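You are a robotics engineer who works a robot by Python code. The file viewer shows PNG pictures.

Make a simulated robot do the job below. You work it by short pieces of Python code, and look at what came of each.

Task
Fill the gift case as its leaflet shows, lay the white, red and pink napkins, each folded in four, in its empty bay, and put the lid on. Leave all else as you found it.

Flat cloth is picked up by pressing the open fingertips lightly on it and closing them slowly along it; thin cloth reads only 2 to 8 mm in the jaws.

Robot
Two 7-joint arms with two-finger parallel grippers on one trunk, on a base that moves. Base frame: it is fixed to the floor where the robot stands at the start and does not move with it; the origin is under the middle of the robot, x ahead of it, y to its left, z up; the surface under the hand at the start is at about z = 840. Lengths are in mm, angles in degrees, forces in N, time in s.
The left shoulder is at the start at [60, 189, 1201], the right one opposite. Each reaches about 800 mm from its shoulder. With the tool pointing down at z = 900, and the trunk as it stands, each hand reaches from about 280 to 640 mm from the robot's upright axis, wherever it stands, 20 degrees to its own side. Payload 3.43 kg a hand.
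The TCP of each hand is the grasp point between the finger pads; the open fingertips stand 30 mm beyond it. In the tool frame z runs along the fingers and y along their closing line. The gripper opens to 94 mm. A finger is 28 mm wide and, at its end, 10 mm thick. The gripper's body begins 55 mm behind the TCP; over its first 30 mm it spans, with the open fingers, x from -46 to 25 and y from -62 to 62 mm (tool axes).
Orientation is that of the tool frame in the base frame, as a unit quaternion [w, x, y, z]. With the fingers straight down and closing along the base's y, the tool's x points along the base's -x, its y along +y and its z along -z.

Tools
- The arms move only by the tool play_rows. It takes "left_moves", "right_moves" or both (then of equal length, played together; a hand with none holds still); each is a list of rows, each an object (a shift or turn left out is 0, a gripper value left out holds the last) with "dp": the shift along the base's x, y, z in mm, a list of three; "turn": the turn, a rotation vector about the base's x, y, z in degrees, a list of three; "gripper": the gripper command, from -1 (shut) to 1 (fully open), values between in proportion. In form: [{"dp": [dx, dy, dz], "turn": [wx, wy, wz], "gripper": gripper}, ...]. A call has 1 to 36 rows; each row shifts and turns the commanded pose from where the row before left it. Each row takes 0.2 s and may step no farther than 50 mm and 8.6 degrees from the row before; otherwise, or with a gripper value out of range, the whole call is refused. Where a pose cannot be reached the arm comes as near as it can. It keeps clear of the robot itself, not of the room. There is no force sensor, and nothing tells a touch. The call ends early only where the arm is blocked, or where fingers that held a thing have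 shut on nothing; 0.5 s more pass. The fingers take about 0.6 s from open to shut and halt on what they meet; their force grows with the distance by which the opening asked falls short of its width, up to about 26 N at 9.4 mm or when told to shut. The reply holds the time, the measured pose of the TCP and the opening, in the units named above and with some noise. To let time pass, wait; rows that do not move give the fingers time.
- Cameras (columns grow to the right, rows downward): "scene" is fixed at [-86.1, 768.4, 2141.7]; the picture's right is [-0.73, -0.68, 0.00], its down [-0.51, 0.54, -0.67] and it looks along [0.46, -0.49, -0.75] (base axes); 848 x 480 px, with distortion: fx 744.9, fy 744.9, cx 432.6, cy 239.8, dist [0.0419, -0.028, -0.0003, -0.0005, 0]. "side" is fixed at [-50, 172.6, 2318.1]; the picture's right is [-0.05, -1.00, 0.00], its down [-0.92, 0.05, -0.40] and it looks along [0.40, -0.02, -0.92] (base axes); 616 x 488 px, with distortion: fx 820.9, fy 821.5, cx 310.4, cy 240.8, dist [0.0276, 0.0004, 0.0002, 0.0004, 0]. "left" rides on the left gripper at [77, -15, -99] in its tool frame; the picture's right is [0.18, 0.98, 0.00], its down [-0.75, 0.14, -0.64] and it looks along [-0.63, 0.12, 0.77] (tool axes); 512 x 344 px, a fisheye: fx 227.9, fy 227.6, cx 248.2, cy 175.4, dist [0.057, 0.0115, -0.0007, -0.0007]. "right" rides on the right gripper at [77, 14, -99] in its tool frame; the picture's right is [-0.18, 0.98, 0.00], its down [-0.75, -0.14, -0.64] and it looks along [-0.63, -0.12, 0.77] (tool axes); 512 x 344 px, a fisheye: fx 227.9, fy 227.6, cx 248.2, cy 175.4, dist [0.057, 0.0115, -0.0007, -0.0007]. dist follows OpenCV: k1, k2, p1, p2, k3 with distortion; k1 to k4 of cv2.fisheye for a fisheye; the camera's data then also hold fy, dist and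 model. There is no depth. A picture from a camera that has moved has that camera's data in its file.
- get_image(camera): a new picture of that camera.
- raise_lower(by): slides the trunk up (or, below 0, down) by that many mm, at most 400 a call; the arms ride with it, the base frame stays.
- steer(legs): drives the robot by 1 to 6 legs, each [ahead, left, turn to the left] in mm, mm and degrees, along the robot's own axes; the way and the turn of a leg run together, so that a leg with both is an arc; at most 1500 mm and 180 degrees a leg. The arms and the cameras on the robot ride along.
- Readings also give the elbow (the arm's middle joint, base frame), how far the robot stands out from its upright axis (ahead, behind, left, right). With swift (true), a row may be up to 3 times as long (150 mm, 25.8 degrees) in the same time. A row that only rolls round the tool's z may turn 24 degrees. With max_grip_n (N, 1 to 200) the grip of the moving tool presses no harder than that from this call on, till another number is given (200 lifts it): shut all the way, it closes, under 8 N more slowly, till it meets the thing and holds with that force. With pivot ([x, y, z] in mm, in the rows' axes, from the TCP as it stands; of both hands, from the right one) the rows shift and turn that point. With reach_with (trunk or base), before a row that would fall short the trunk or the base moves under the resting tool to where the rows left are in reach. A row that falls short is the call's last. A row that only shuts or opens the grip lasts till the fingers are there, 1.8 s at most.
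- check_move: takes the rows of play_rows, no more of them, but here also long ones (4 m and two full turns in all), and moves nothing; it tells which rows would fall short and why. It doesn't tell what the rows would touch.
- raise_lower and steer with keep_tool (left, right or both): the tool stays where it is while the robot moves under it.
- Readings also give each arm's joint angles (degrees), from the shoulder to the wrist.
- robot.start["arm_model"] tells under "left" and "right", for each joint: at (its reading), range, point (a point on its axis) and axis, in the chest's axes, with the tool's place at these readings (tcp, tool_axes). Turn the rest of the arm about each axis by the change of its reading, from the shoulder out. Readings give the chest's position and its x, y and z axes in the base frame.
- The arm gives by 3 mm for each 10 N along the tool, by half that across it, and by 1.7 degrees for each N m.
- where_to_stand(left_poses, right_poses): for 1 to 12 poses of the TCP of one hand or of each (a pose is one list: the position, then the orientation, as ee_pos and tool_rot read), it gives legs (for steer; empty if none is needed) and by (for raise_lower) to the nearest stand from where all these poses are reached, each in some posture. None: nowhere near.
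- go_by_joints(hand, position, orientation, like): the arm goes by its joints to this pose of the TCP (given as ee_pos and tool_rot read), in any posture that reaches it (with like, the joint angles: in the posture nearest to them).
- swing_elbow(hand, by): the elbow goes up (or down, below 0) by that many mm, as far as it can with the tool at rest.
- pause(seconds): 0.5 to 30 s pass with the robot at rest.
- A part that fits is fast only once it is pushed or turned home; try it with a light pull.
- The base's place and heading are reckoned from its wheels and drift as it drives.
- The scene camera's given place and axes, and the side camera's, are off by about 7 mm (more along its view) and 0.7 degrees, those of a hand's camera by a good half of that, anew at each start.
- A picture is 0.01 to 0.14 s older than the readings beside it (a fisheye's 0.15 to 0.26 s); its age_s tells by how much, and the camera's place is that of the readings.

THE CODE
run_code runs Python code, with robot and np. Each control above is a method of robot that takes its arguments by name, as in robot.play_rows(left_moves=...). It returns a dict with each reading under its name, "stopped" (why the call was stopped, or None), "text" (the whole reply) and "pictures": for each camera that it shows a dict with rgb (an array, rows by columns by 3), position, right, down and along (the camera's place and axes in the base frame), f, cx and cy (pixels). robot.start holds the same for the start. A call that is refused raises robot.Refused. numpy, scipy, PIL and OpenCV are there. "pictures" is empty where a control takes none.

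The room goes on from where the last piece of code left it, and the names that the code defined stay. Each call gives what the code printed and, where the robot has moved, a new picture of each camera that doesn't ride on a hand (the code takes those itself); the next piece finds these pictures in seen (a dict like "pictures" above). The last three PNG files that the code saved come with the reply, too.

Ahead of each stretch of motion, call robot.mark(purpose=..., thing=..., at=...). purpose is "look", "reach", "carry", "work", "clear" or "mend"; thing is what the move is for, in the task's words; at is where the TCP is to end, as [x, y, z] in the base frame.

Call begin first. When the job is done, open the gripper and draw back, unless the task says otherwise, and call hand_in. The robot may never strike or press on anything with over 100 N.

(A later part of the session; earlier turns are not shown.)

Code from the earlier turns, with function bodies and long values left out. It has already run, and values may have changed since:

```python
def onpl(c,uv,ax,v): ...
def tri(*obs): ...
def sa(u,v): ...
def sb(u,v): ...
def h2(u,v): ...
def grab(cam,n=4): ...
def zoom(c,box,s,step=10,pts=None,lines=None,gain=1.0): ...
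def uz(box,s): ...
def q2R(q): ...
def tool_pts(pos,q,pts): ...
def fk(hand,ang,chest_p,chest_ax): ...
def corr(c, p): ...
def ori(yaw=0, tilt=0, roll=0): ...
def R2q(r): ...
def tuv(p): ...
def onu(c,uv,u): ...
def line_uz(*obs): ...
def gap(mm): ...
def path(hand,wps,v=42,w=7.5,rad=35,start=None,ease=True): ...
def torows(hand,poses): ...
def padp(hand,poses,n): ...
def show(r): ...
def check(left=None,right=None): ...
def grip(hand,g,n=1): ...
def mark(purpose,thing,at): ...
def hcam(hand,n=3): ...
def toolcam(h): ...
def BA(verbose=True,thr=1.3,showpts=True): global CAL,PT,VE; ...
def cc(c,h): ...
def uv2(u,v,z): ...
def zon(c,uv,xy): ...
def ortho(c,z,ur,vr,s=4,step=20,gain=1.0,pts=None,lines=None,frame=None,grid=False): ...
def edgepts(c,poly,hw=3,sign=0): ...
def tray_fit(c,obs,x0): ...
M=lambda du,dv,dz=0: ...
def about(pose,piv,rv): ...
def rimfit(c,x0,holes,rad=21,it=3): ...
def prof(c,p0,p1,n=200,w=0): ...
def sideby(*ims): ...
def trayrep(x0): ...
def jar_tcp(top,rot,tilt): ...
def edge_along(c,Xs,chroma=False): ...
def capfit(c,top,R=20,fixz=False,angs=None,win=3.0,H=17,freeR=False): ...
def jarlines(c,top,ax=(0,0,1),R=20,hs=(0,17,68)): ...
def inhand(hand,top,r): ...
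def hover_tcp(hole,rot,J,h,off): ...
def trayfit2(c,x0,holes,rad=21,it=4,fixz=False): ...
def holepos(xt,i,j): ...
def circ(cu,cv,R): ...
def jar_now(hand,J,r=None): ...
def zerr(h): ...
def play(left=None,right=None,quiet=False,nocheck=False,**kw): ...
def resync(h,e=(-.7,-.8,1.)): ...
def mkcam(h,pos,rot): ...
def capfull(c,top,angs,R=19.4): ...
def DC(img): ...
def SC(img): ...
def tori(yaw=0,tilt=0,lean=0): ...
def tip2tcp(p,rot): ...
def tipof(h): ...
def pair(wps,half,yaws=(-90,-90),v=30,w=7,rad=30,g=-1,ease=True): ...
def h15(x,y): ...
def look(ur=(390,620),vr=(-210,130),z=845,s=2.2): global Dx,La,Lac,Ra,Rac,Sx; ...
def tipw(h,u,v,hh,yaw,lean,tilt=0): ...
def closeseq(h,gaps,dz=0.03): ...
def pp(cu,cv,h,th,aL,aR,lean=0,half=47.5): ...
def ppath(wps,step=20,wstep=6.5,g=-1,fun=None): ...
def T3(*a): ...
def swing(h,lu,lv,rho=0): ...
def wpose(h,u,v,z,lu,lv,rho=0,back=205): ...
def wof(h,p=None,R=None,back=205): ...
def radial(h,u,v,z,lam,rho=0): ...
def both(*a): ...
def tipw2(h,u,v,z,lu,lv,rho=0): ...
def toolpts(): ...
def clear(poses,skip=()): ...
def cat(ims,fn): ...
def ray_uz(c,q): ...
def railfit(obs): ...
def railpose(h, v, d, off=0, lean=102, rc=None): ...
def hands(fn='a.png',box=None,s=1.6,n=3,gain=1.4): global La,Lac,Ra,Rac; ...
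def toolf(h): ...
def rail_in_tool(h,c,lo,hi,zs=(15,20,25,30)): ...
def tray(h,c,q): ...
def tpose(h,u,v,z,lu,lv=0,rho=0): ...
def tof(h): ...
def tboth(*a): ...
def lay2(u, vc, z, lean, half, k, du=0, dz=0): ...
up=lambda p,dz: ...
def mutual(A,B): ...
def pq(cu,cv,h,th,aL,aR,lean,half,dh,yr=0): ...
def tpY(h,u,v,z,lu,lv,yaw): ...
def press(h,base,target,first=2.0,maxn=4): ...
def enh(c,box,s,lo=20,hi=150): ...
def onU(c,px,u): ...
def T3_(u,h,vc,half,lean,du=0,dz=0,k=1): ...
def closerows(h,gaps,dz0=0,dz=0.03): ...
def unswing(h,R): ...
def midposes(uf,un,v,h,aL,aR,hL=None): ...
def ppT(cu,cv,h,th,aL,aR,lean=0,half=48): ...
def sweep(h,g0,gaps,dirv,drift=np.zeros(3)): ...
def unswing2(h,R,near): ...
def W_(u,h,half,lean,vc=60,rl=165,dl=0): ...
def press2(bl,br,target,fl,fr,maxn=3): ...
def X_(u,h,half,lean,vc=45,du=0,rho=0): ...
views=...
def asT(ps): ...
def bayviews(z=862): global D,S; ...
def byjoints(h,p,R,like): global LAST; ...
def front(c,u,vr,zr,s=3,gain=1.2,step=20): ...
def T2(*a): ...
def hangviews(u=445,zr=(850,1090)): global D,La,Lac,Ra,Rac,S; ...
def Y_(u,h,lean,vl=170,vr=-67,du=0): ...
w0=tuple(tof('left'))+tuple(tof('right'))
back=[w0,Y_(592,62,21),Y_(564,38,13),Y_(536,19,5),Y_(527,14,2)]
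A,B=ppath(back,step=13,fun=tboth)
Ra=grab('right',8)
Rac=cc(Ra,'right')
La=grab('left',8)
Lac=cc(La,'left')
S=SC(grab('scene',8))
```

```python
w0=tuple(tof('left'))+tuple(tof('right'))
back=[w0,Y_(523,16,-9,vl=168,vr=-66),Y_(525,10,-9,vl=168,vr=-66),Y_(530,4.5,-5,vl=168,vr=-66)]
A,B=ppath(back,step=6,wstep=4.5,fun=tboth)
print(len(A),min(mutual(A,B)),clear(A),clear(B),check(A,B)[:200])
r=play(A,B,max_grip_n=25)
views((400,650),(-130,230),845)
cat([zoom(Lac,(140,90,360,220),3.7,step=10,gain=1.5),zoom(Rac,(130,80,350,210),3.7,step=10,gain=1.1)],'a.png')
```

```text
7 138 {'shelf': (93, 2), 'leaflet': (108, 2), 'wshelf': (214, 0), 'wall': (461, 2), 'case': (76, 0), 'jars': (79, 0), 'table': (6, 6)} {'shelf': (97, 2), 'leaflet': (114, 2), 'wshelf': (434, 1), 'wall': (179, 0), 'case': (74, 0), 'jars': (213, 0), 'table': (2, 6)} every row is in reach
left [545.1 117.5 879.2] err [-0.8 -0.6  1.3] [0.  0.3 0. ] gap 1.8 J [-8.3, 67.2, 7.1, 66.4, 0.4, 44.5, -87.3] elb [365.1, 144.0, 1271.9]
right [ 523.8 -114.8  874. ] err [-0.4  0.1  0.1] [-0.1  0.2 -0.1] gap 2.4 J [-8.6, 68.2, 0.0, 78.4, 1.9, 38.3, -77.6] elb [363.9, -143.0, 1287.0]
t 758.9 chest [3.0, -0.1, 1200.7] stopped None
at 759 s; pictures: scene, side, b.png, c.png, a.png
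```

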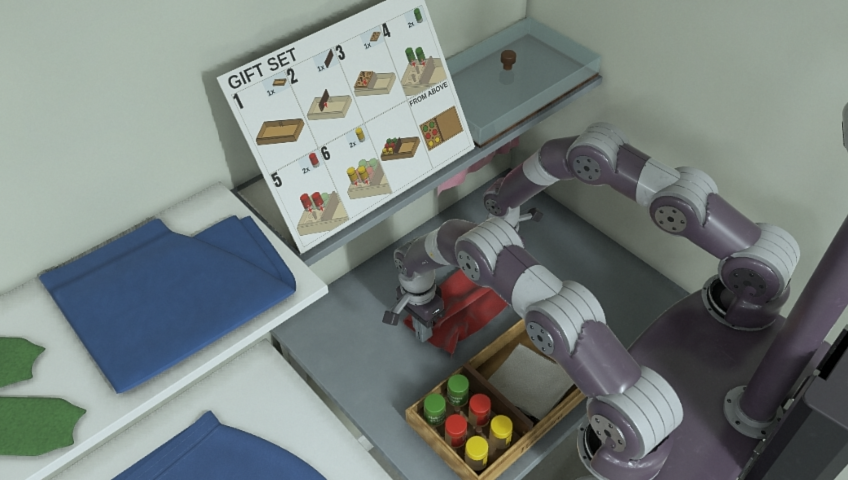

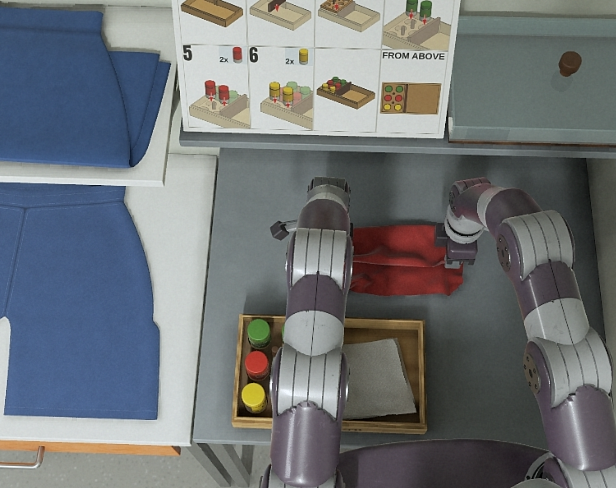

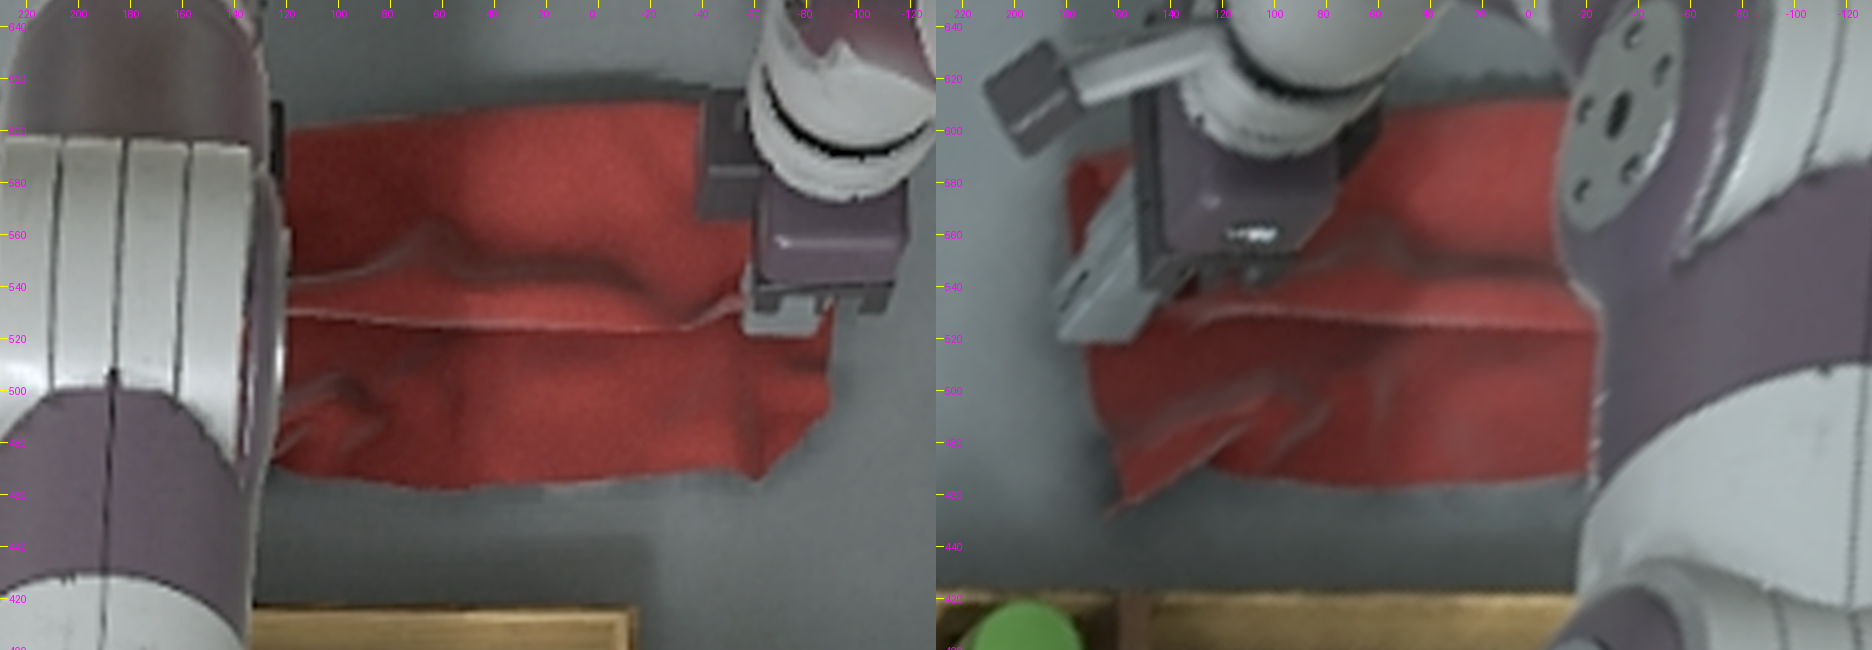

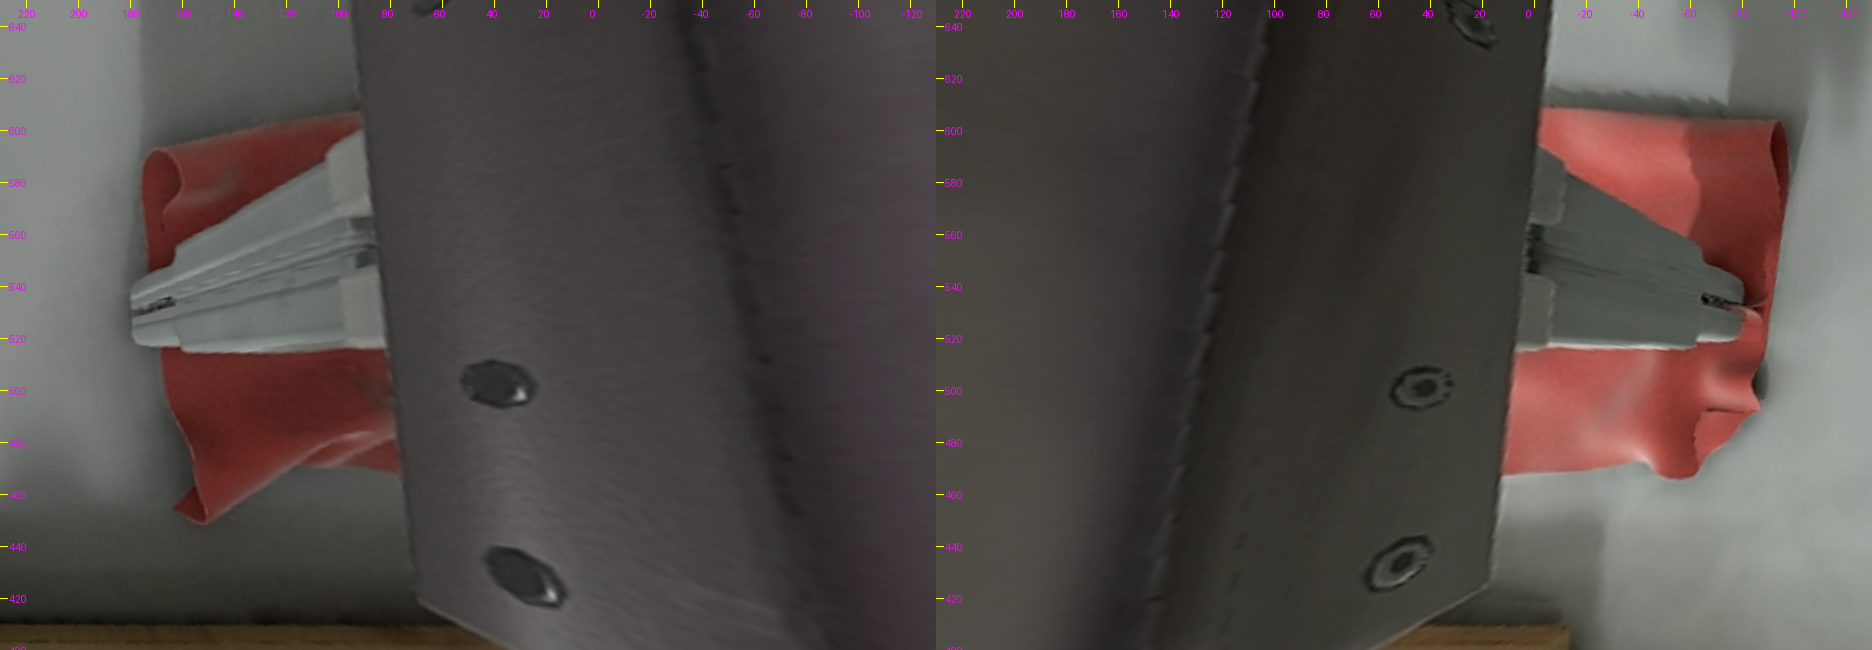

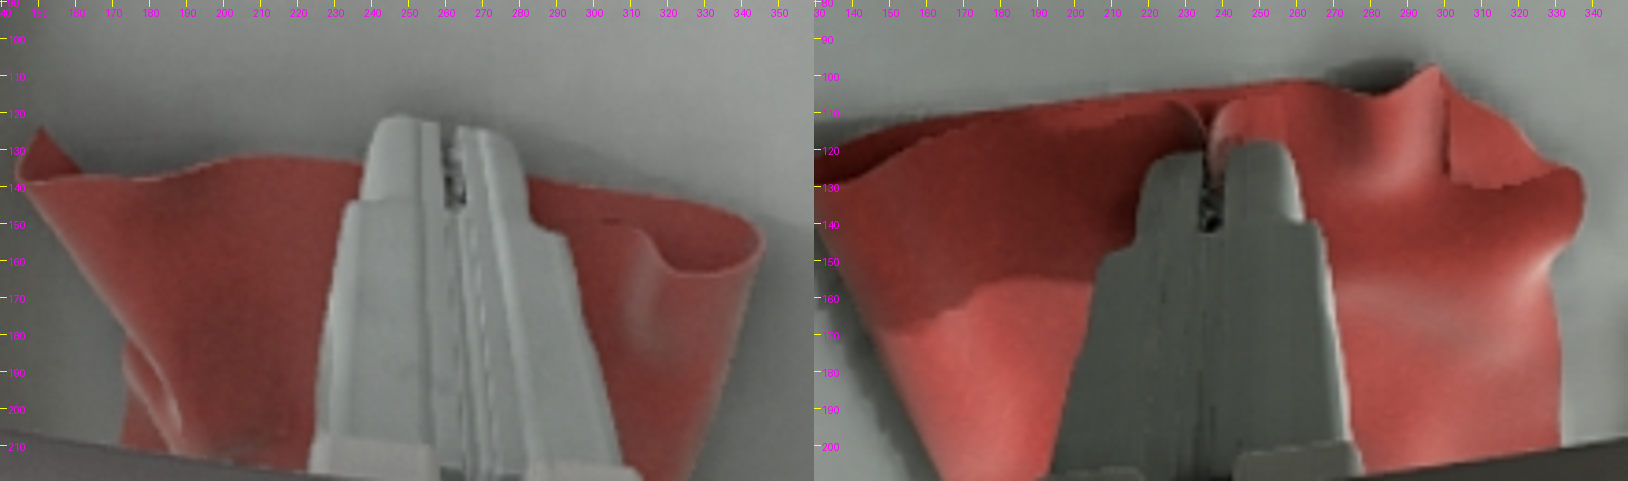

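```python
def pr(u,zl,zr,gl,ll=-0.3,lr=-0.6): 
    return tpose('left',u,167,zl,ll,0,0)+(gl,),tpose('right',u,-66,zr,lr,0,0)+(gl,)
seq=[pr(531,844.5,841.5,-1,-2.5,-2.5),pr(531,842.0,838.8,-1),pr(528,842.0,838.8,-1),pr(524.5,842.0,838.8,gap(13)),pr(521.5,842.0,838.8,gap(19)),pr(518.5,842.0,838.8,gap(25)),pr(517,842.0,838.8,gap(30))]
A=[s[0] for s in seq];B=[s[1] for s in seq]
r=play(A,B,max_grip_n=25)
views((400,650),(-130,230),845)
cat([zoom(Lac,(140,90,360,220),3.7,step=10,gain=1.5),zoom(Rac,(130,80,350,210),3.7,step=10,gain=1.1)],'a.png')
```

```text
left [530.6 118.1 874.2] err [ 0.2 -0.4  2.2] [-0.3 -0.4  0. ] gap 30.2 J [-8.5, 60.9, 11.9, 75.2, 0.4, 31.7, -87.1] elb [356.9, 144.0, 1291.9]
right [ 509.3 -113.9  870.4] err [ 0.3 -0.4  1.6] [-0.  -0.4 -0.1] gap 30.4 J [-9.5, 63.3, 3.6, 86.3, 0.1, 26.9, -75.2] elb [356.9, -139.1, 1303.0]
t 760.8 chest [2.4, 0.1, 1200.8] stopped None
at 761 s; pictures: scene, side, b.png, c.png, a.png
```

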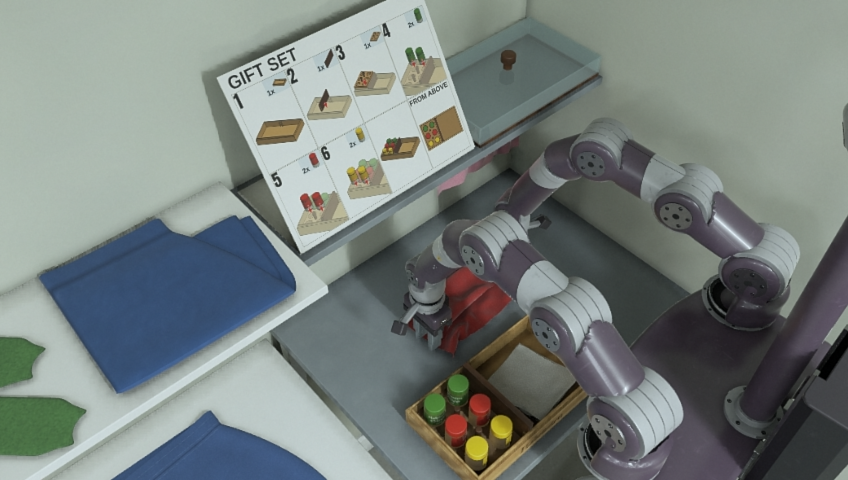

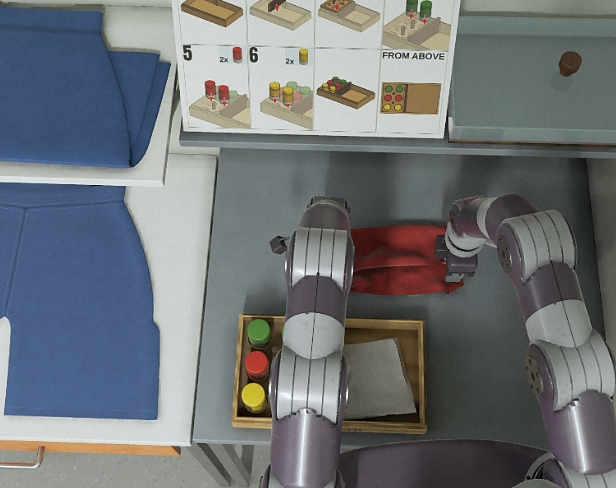

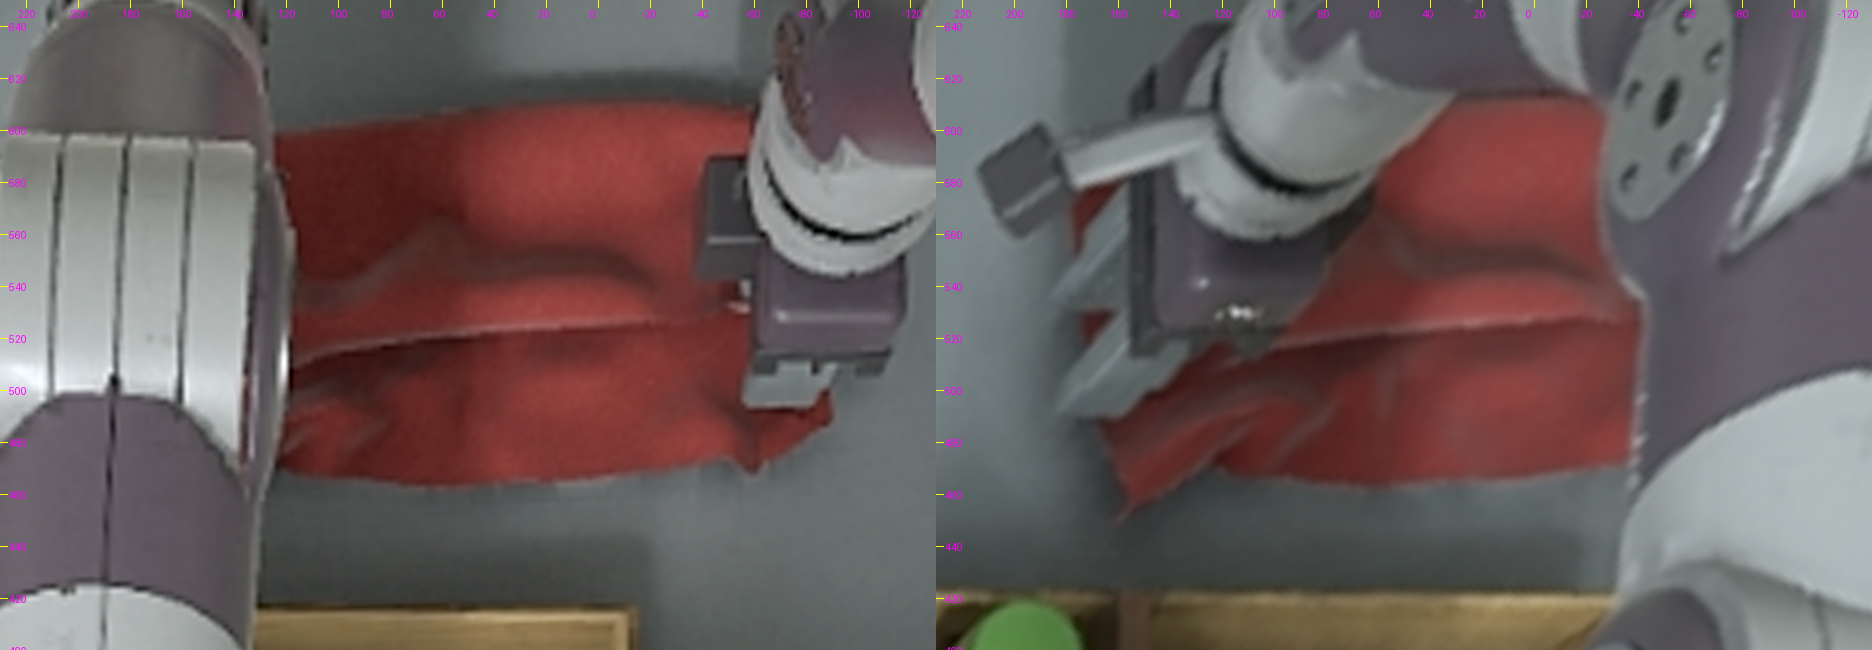

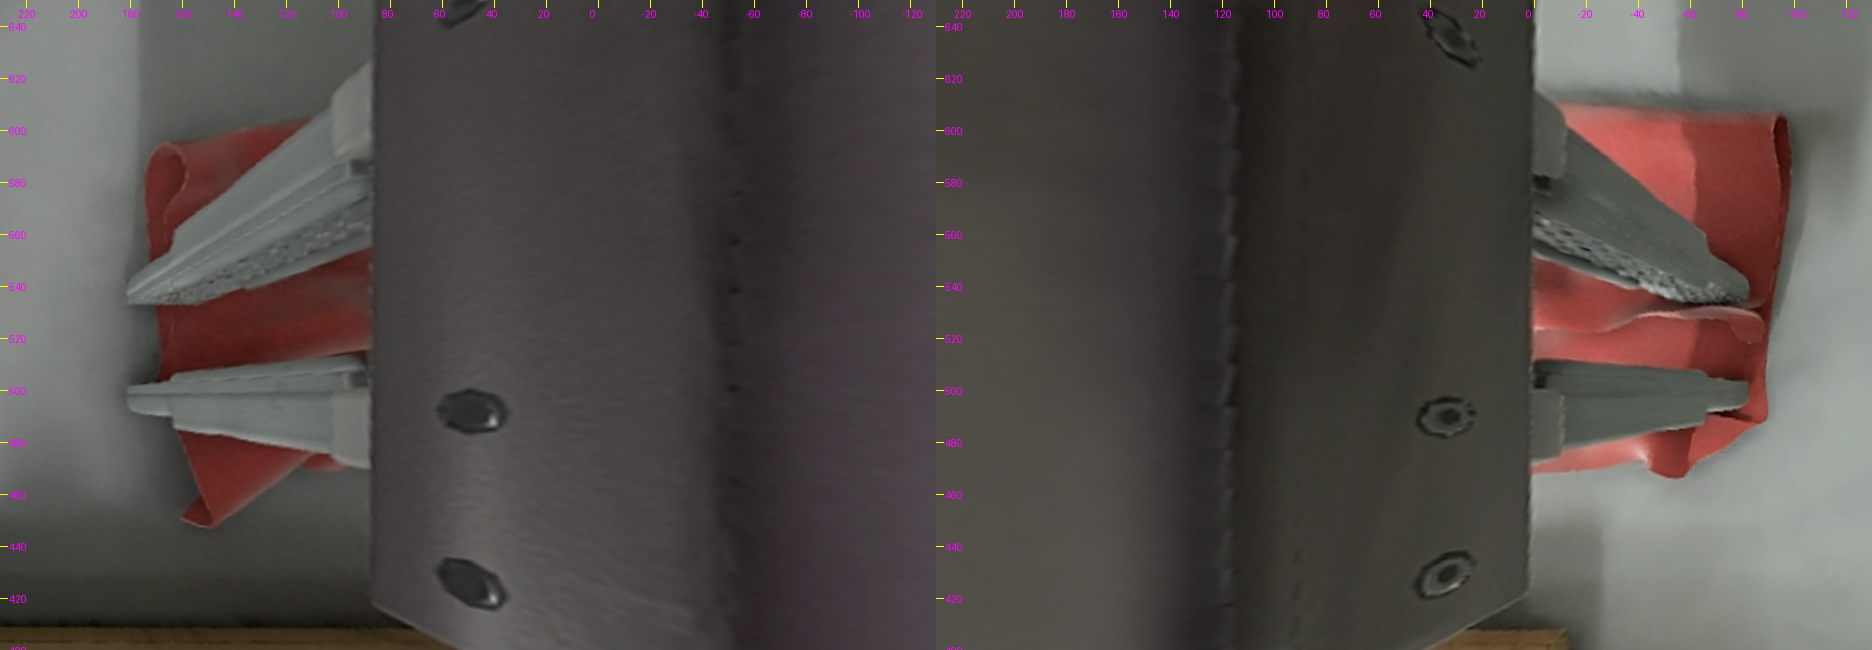

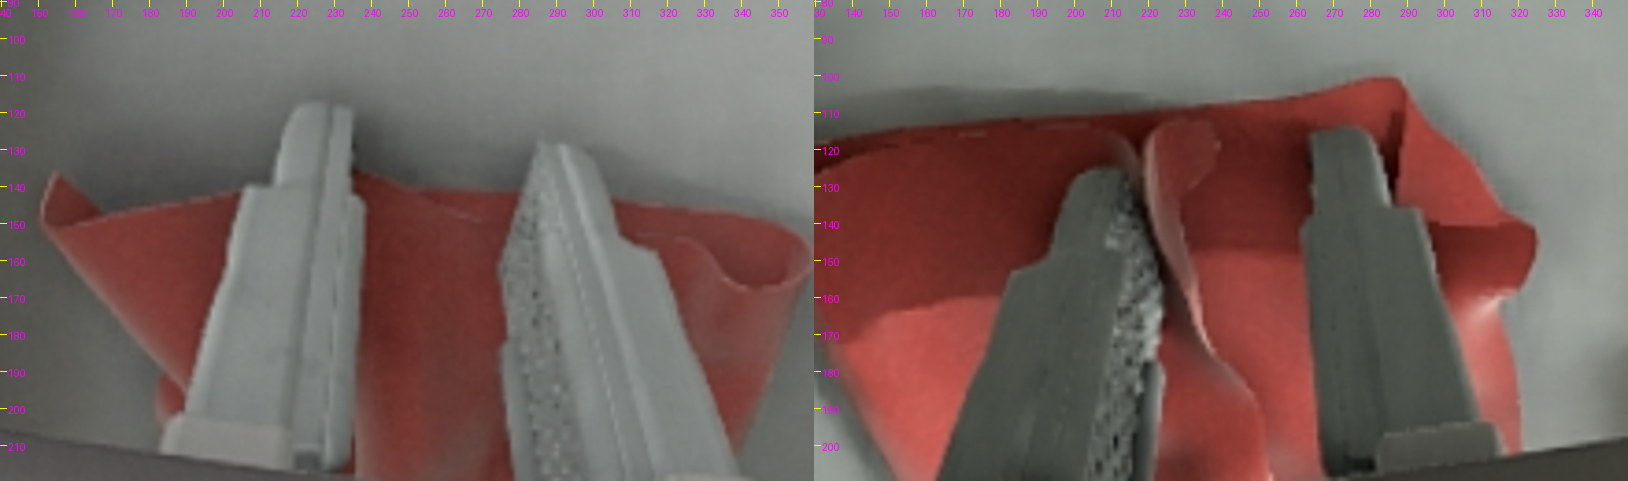

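```python
mark('clear','red napkin',tpose('right',505,-62,880,2,0,0)[0])
A=path('left',[tpose('left',517,167,860,0,0,0)+(gap(30),),tpose('left',508,172,895,3,0,0)+(gap(30),)],v=20,rad=8)
B=path('right',[tpose('right',519,-66,858,0,0,0)+(gap(34),),tpose('right',508,-62,885,2,0,0)+(gap(30),)],v=20,rad=8)
r=play(A,B,max_grip_n=25)
views((400,650),(-130,230),845)
cat([zoom(Lac,(140,70,360,220),3.7,step=10,gain=1.5),zoom(Rac,(130,60,350,210),3.7,step=10,gain=1.1)],'a.png')
```

```text
left [520.2 124.6 925.8] err [0.  0.1 0.8] [-0.   0.2 -0.1] gap 30.2 J [-8.1, 49.9, 13.7, 84.5, -0.3, 29.0, -87.0] elb [336.1, 150.0, 1342.8]
right [ 499.2 -109.1  915. ] err [ 0.1 -0.5  0. ] [-0.2  0.1 -0.1] gap 30.6 J [-10.7, 54.3, 4.5, 94.0, -1.8, 25.2, -72.3] elb [337.8, -136.2, 1346.0]
t 762.0 chest [2.9, -0.2, 1200.4] stopped None
at 762 s; pictures: scene, side, b.png, c.png, a.png
```

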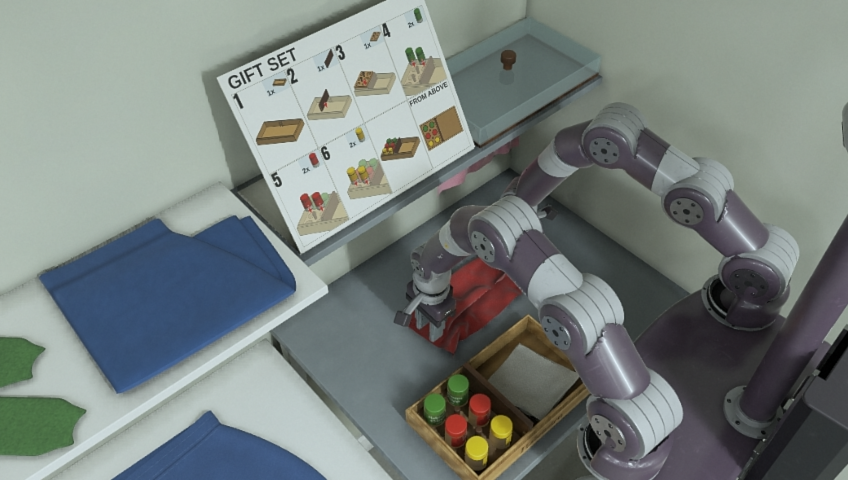

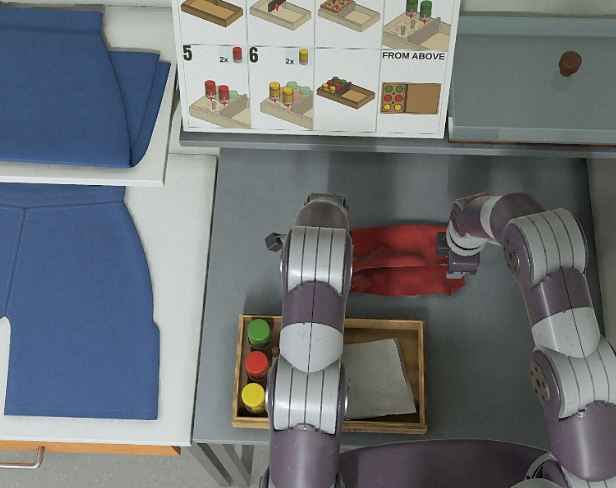

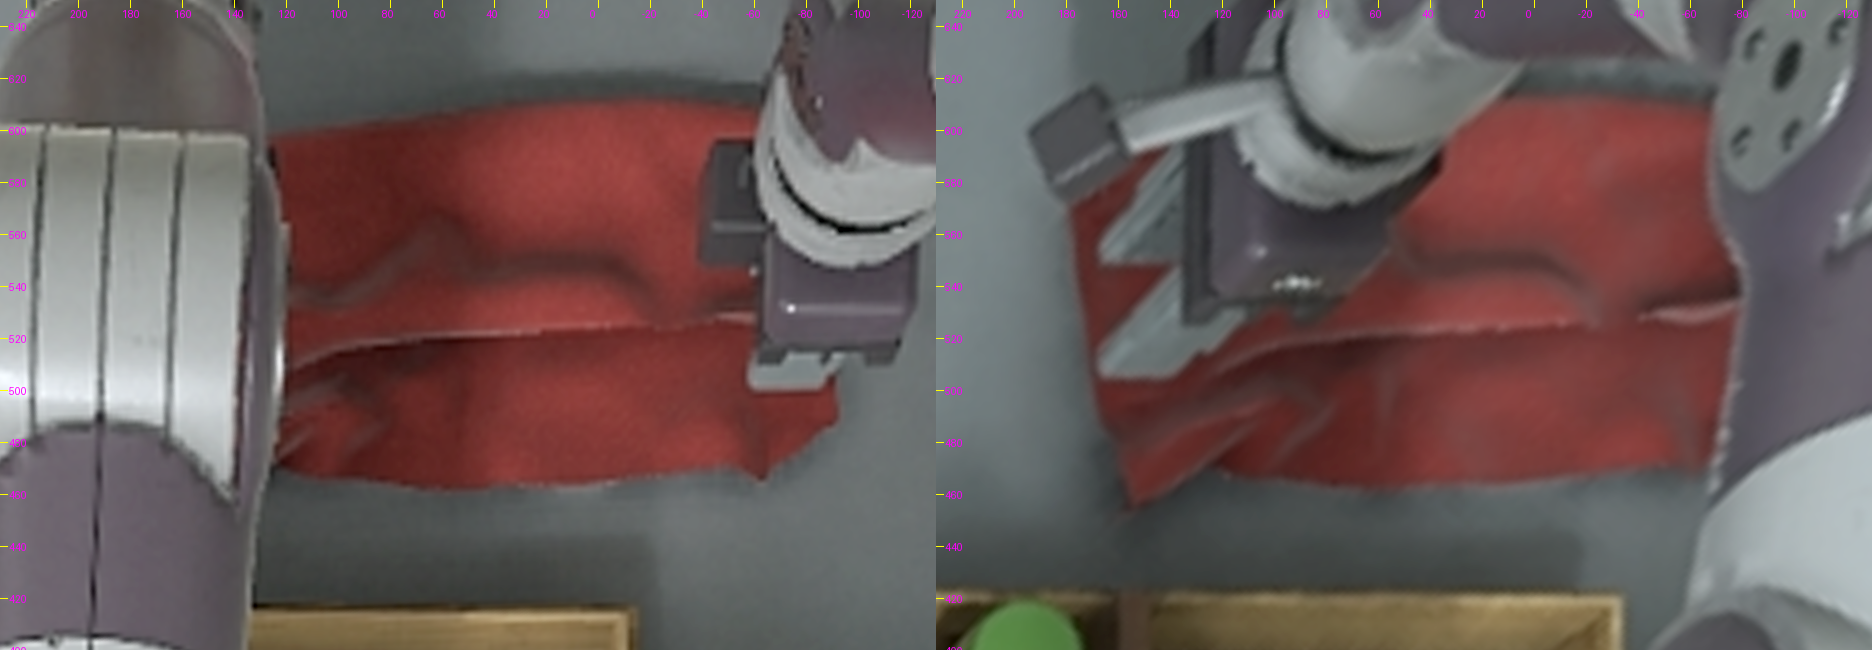

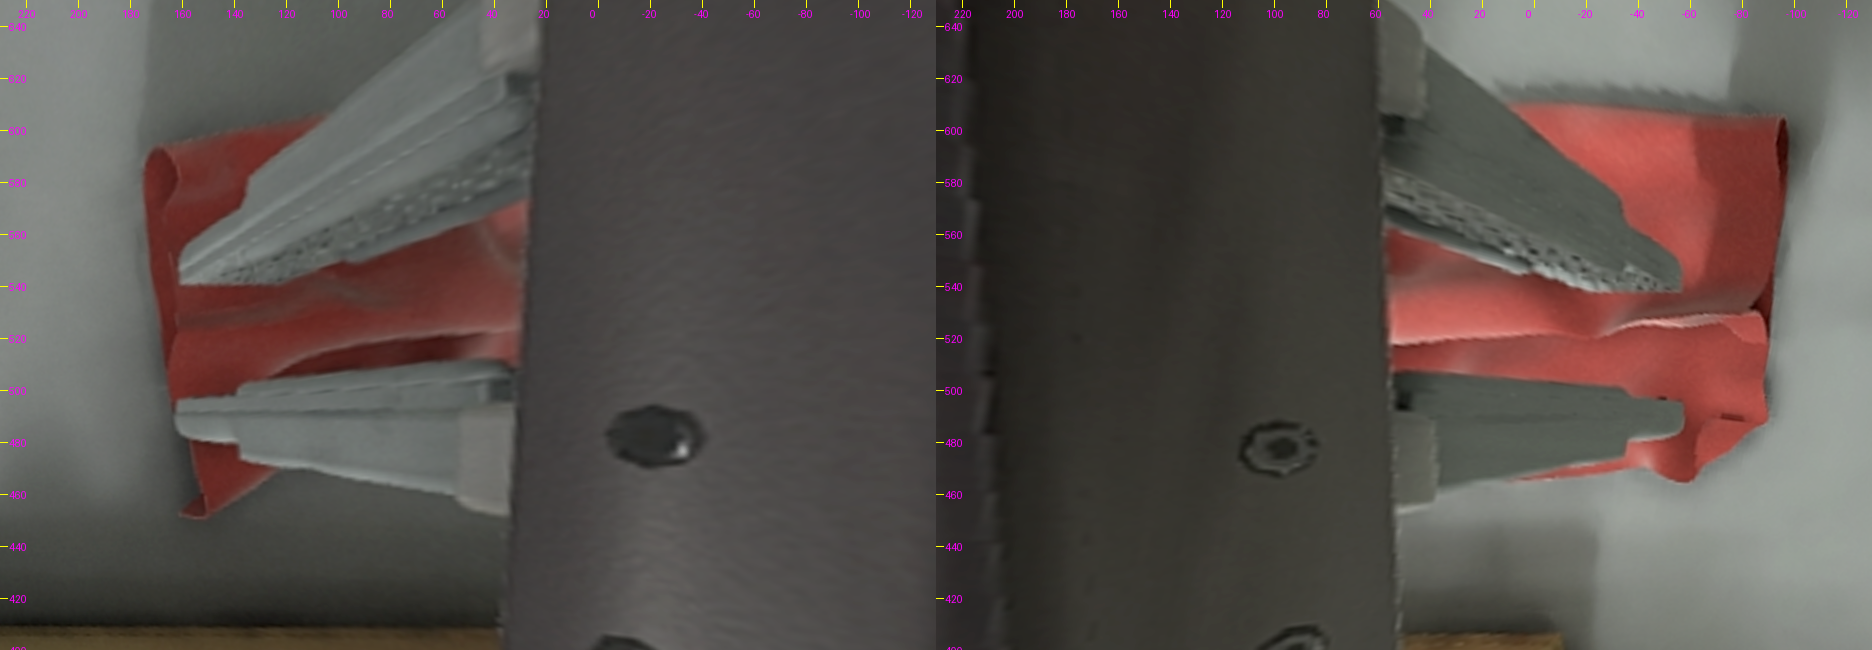

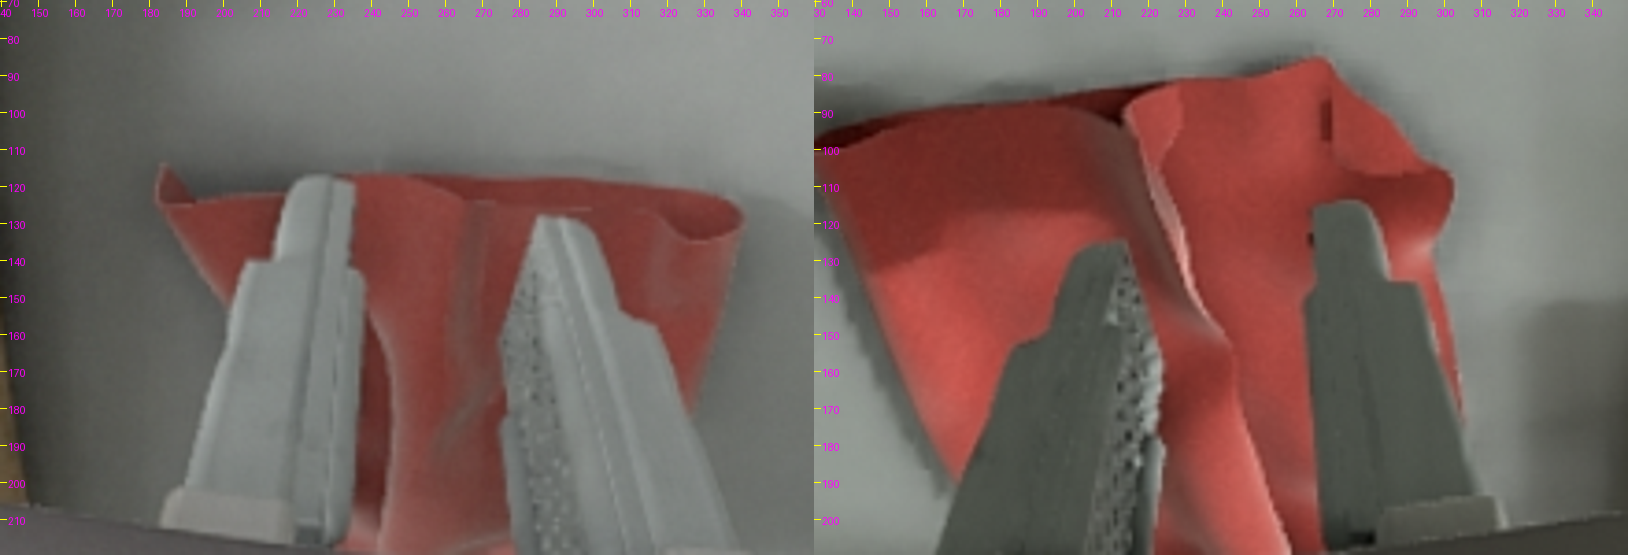

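```python
A=path('left',[tpose('left',512,150,902,5,0,45)+(gap(30),),tpose('left',515,124,888,8,0,90)+(gap(29),)],v=20,w=7.5)
B=path('right',[tpose('right',515,-52,895,5,0,-45)+(gap(30),),tpose('right',522,-32,882,8,0,-90)+(gap(29),)],v=20,w=7.5)
print(len(A),len(B),mutual(A,B),clear(A),clear(B),check(A,B)[:300])
```

```text
14 14 [132, 114, 97, 82, 69, 58, 48, 41, 35, 31, 30, 30, 32, 33] {'shelf': (51, 5), 'leaflet': (66, 5), 'wshelf': (197, 0), 'wall': (402, 11), 'case': (77, 2), 'jars': (77, 13), 'table': (46, 13)} {'shelf': (58, 6), 'leaflet': (77, 6), 'wshelf': (395, 13), 'wall': (182, 1), 'case': (85, 0), 'jars': (182, 13), 'table': (40, 13)} every row is in reach
at 762 s; pictures: scene, side
```

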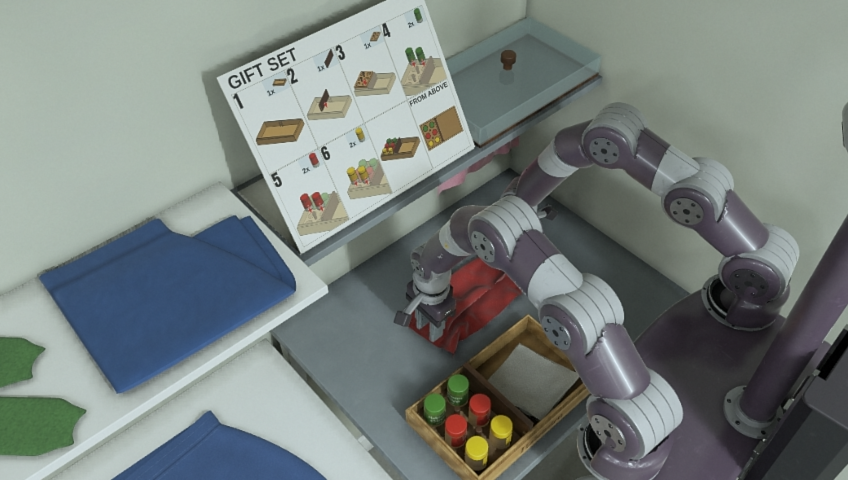

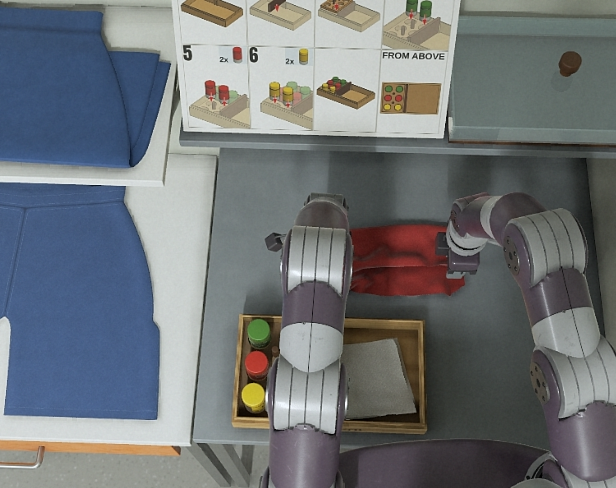

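```python
mark('reach','red napkin',B[-1][0])
r=play(A,B,max_grip_n=25)
views((400,650),(-130,230),845)
cat([zoom(Lac,(100,40,420,230),2.7,step=20,gain=1.4),zoom(Rac,(80,40,400,230),2.7,step=20,gain=1.1)],'a.png')
```

```text
left [519.6  76.3 917.9] err [-0.5  0.   0.2] [ 0.  -0.2  0.1] gap 30.2 J [-14.4, 48.6, 17.0, 84.8, -3.5, 21.6, 12.4] elb [328.9, 120.0, 1339.8]
right [512.4 -79.5 912.2] err [-0.3  0.2  0.5] [0.  0.2 0. ] gap 30.6 J [-14.8, 53.3, 8.0, 91.7, -8.1, 19.8, 27.6] elb [334.0, -116.0, 1342.1]
t 765.2 chest [2.7, -0.1, 1200.5] stopped None
at 765 s; pictures: scene, side, b.png, c.png, a.png
```

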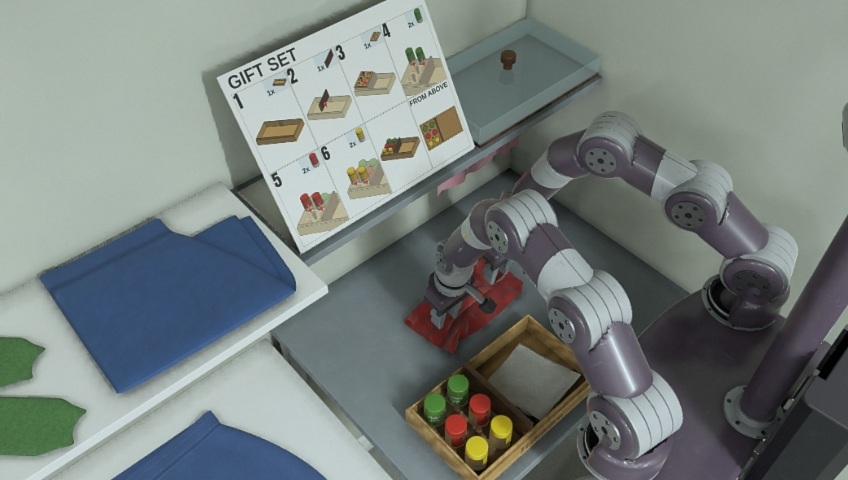

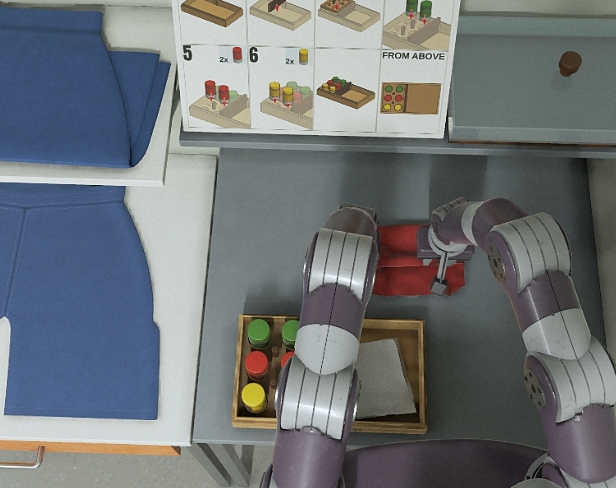

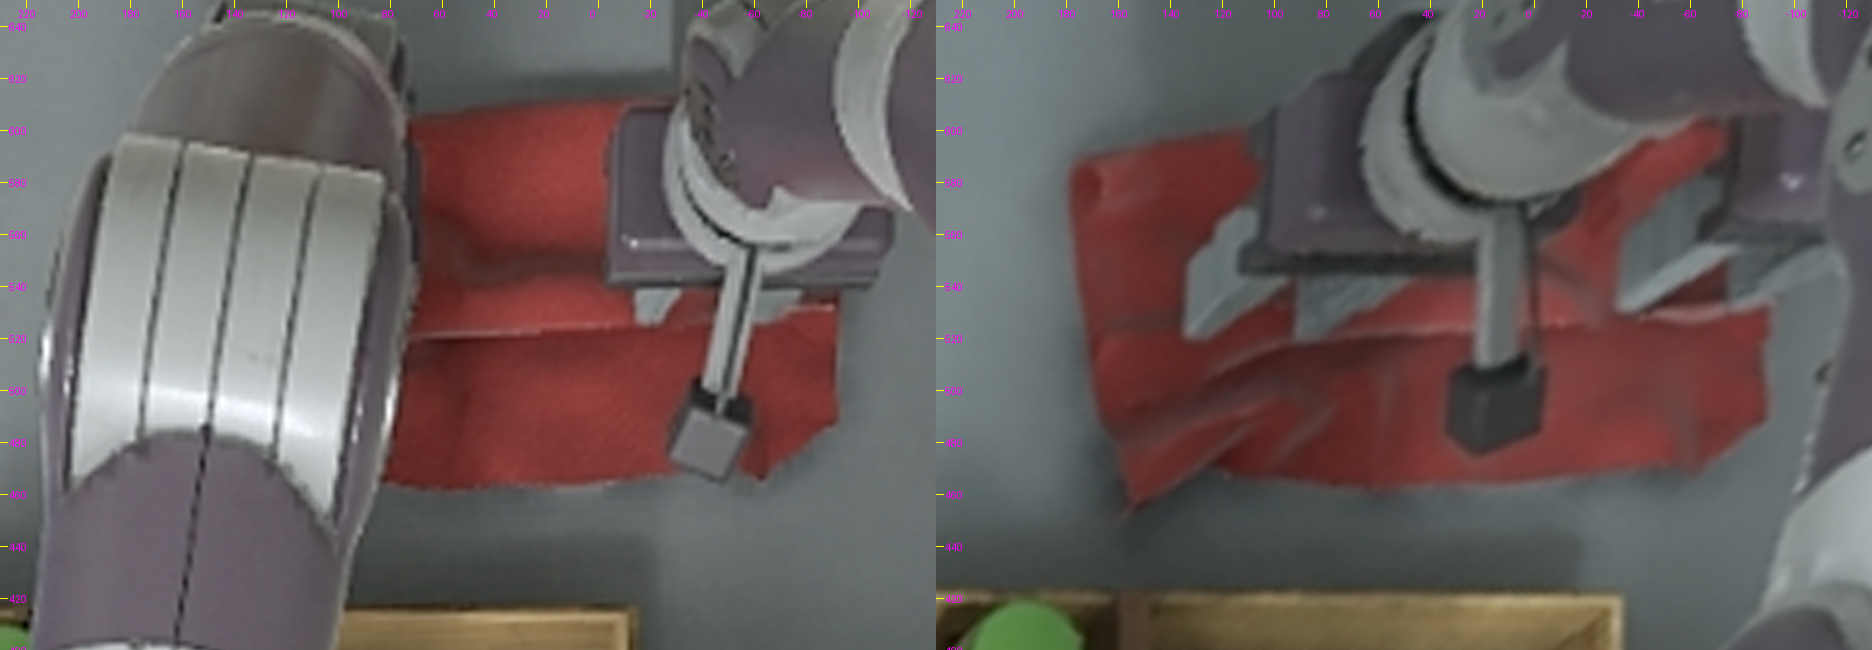

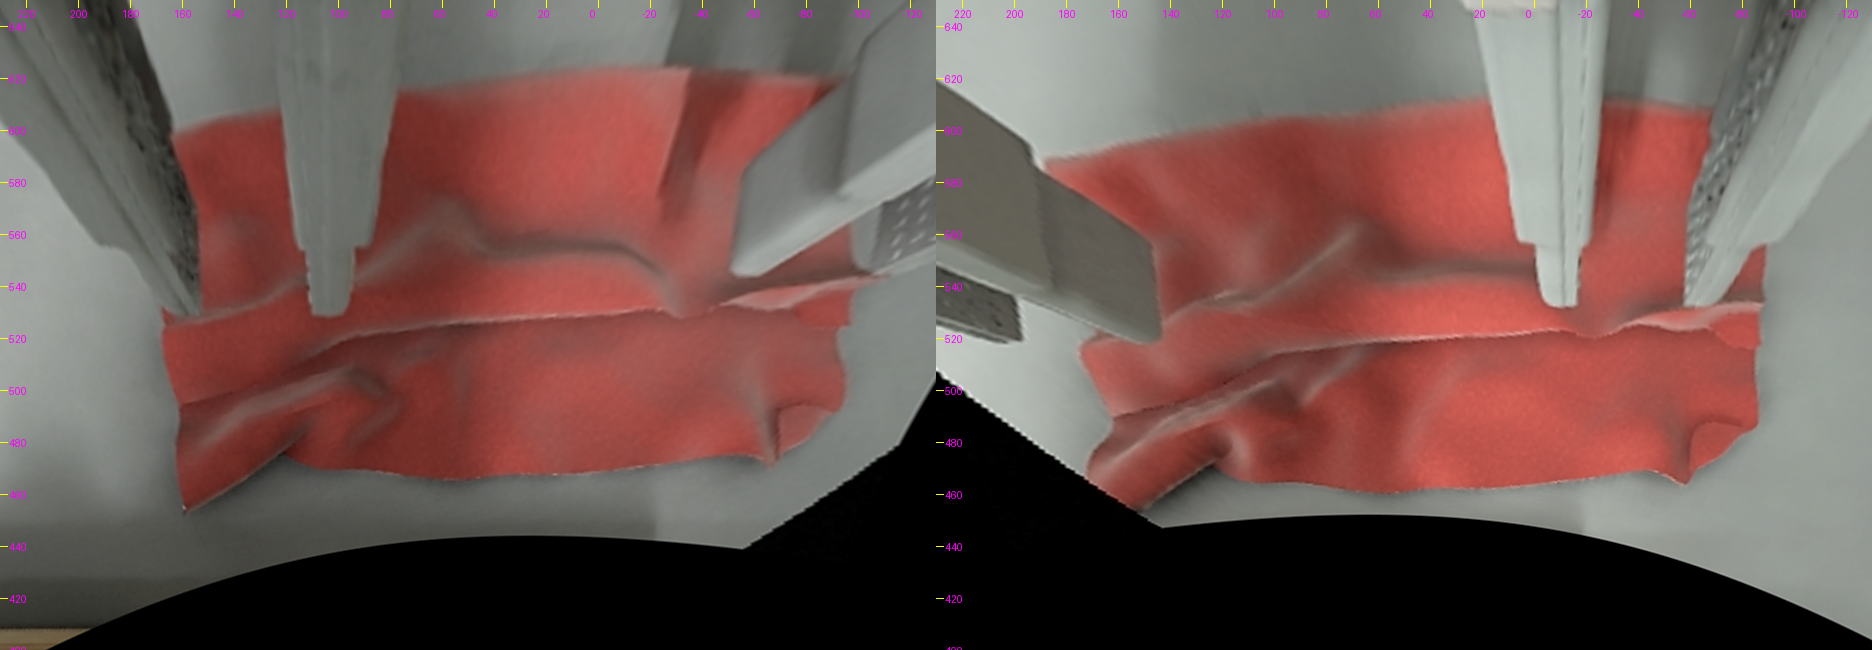

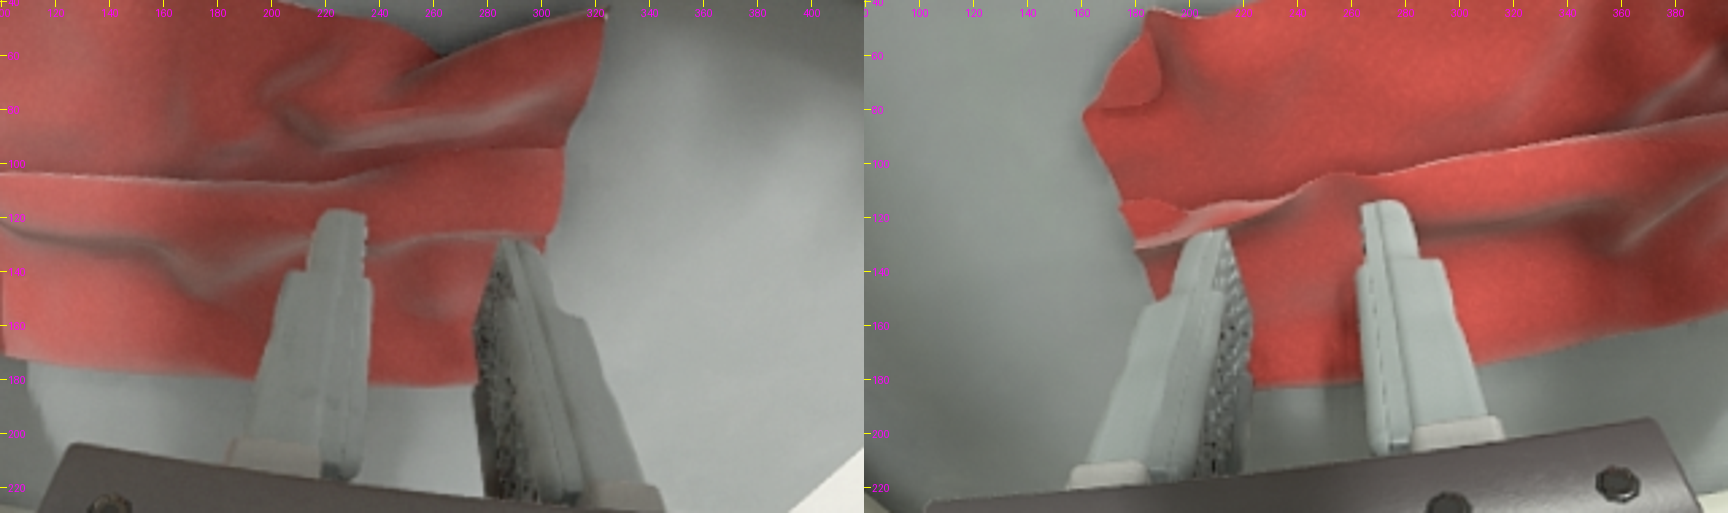

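```python
A=path('left',[tpose('left',523,133,864,2,0,100)+(gap(29),),tpose('left',522,133,848,0,0,102)+(gap(29),)],v=14,w=6,rad=8)
B=path('right',[tpose('right',538,-24,862,2,0,-90)+(gap(29),),tpose('right',538,-24,844,0,0,-90)+(gap(29),)],v=14,w=6,rad=8)
print(len(A),len(B),mutual(A,B),clear(A),clear(B),check(A,B)[:300])
assert min(mutual(A,B))>=20
r=play(A,B,max_grip_n=25)
print(zerr('left'),zerr('right'))
hands('a.png')
cat([zoom(Lac,(160,50,360,200),4,step=10,gain=1.3),zoom(Rac,(140,50,340,200),4,step=10,gain=1.1)],'a.png')
```

```text
5 5 [32, 31, 30, 30, 30] {'shelf': (68, 0), 'leaflet': (83, 0), 'wshelf': (243, 0), 'wall': (404, 0), 'case': (72, 4), 'jars': (66, 4), 'table': (8, 4)} {'shelf': (72, 0), 'leaflet': (89, 0), 'wshelf': (392, 1), 'wall': (249, 0), 'case': (75, 4), 'jars': (183, 0), 'table': (4, 4)} every row is in reach
left [532.   84.1 878.5] err [-0.1 -0.1  0.5] [-0.   0.1 -0. ] gap 27.4 J [-12.6, 60.8, 12.8, 72.3, 0.0, 34.0, 19.3] elb [353.9, 123.0, 1289.8]
right [533.2 -74.5 873.6] err [-0.3 -0.9 -0.4] [0.  0.2 0.1] gap 26.6 J [-13.7, 66.3, 3.7, 76.4, 0.0, 33.7, 18.8] elb [357.9, -117.1, 1287.1]
t 766.7 chest [3.0, -0.2, 1200.5] stopped None
0.5 -0.39999999999997726
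at 767 s; pictures: scene, side, a.png
```

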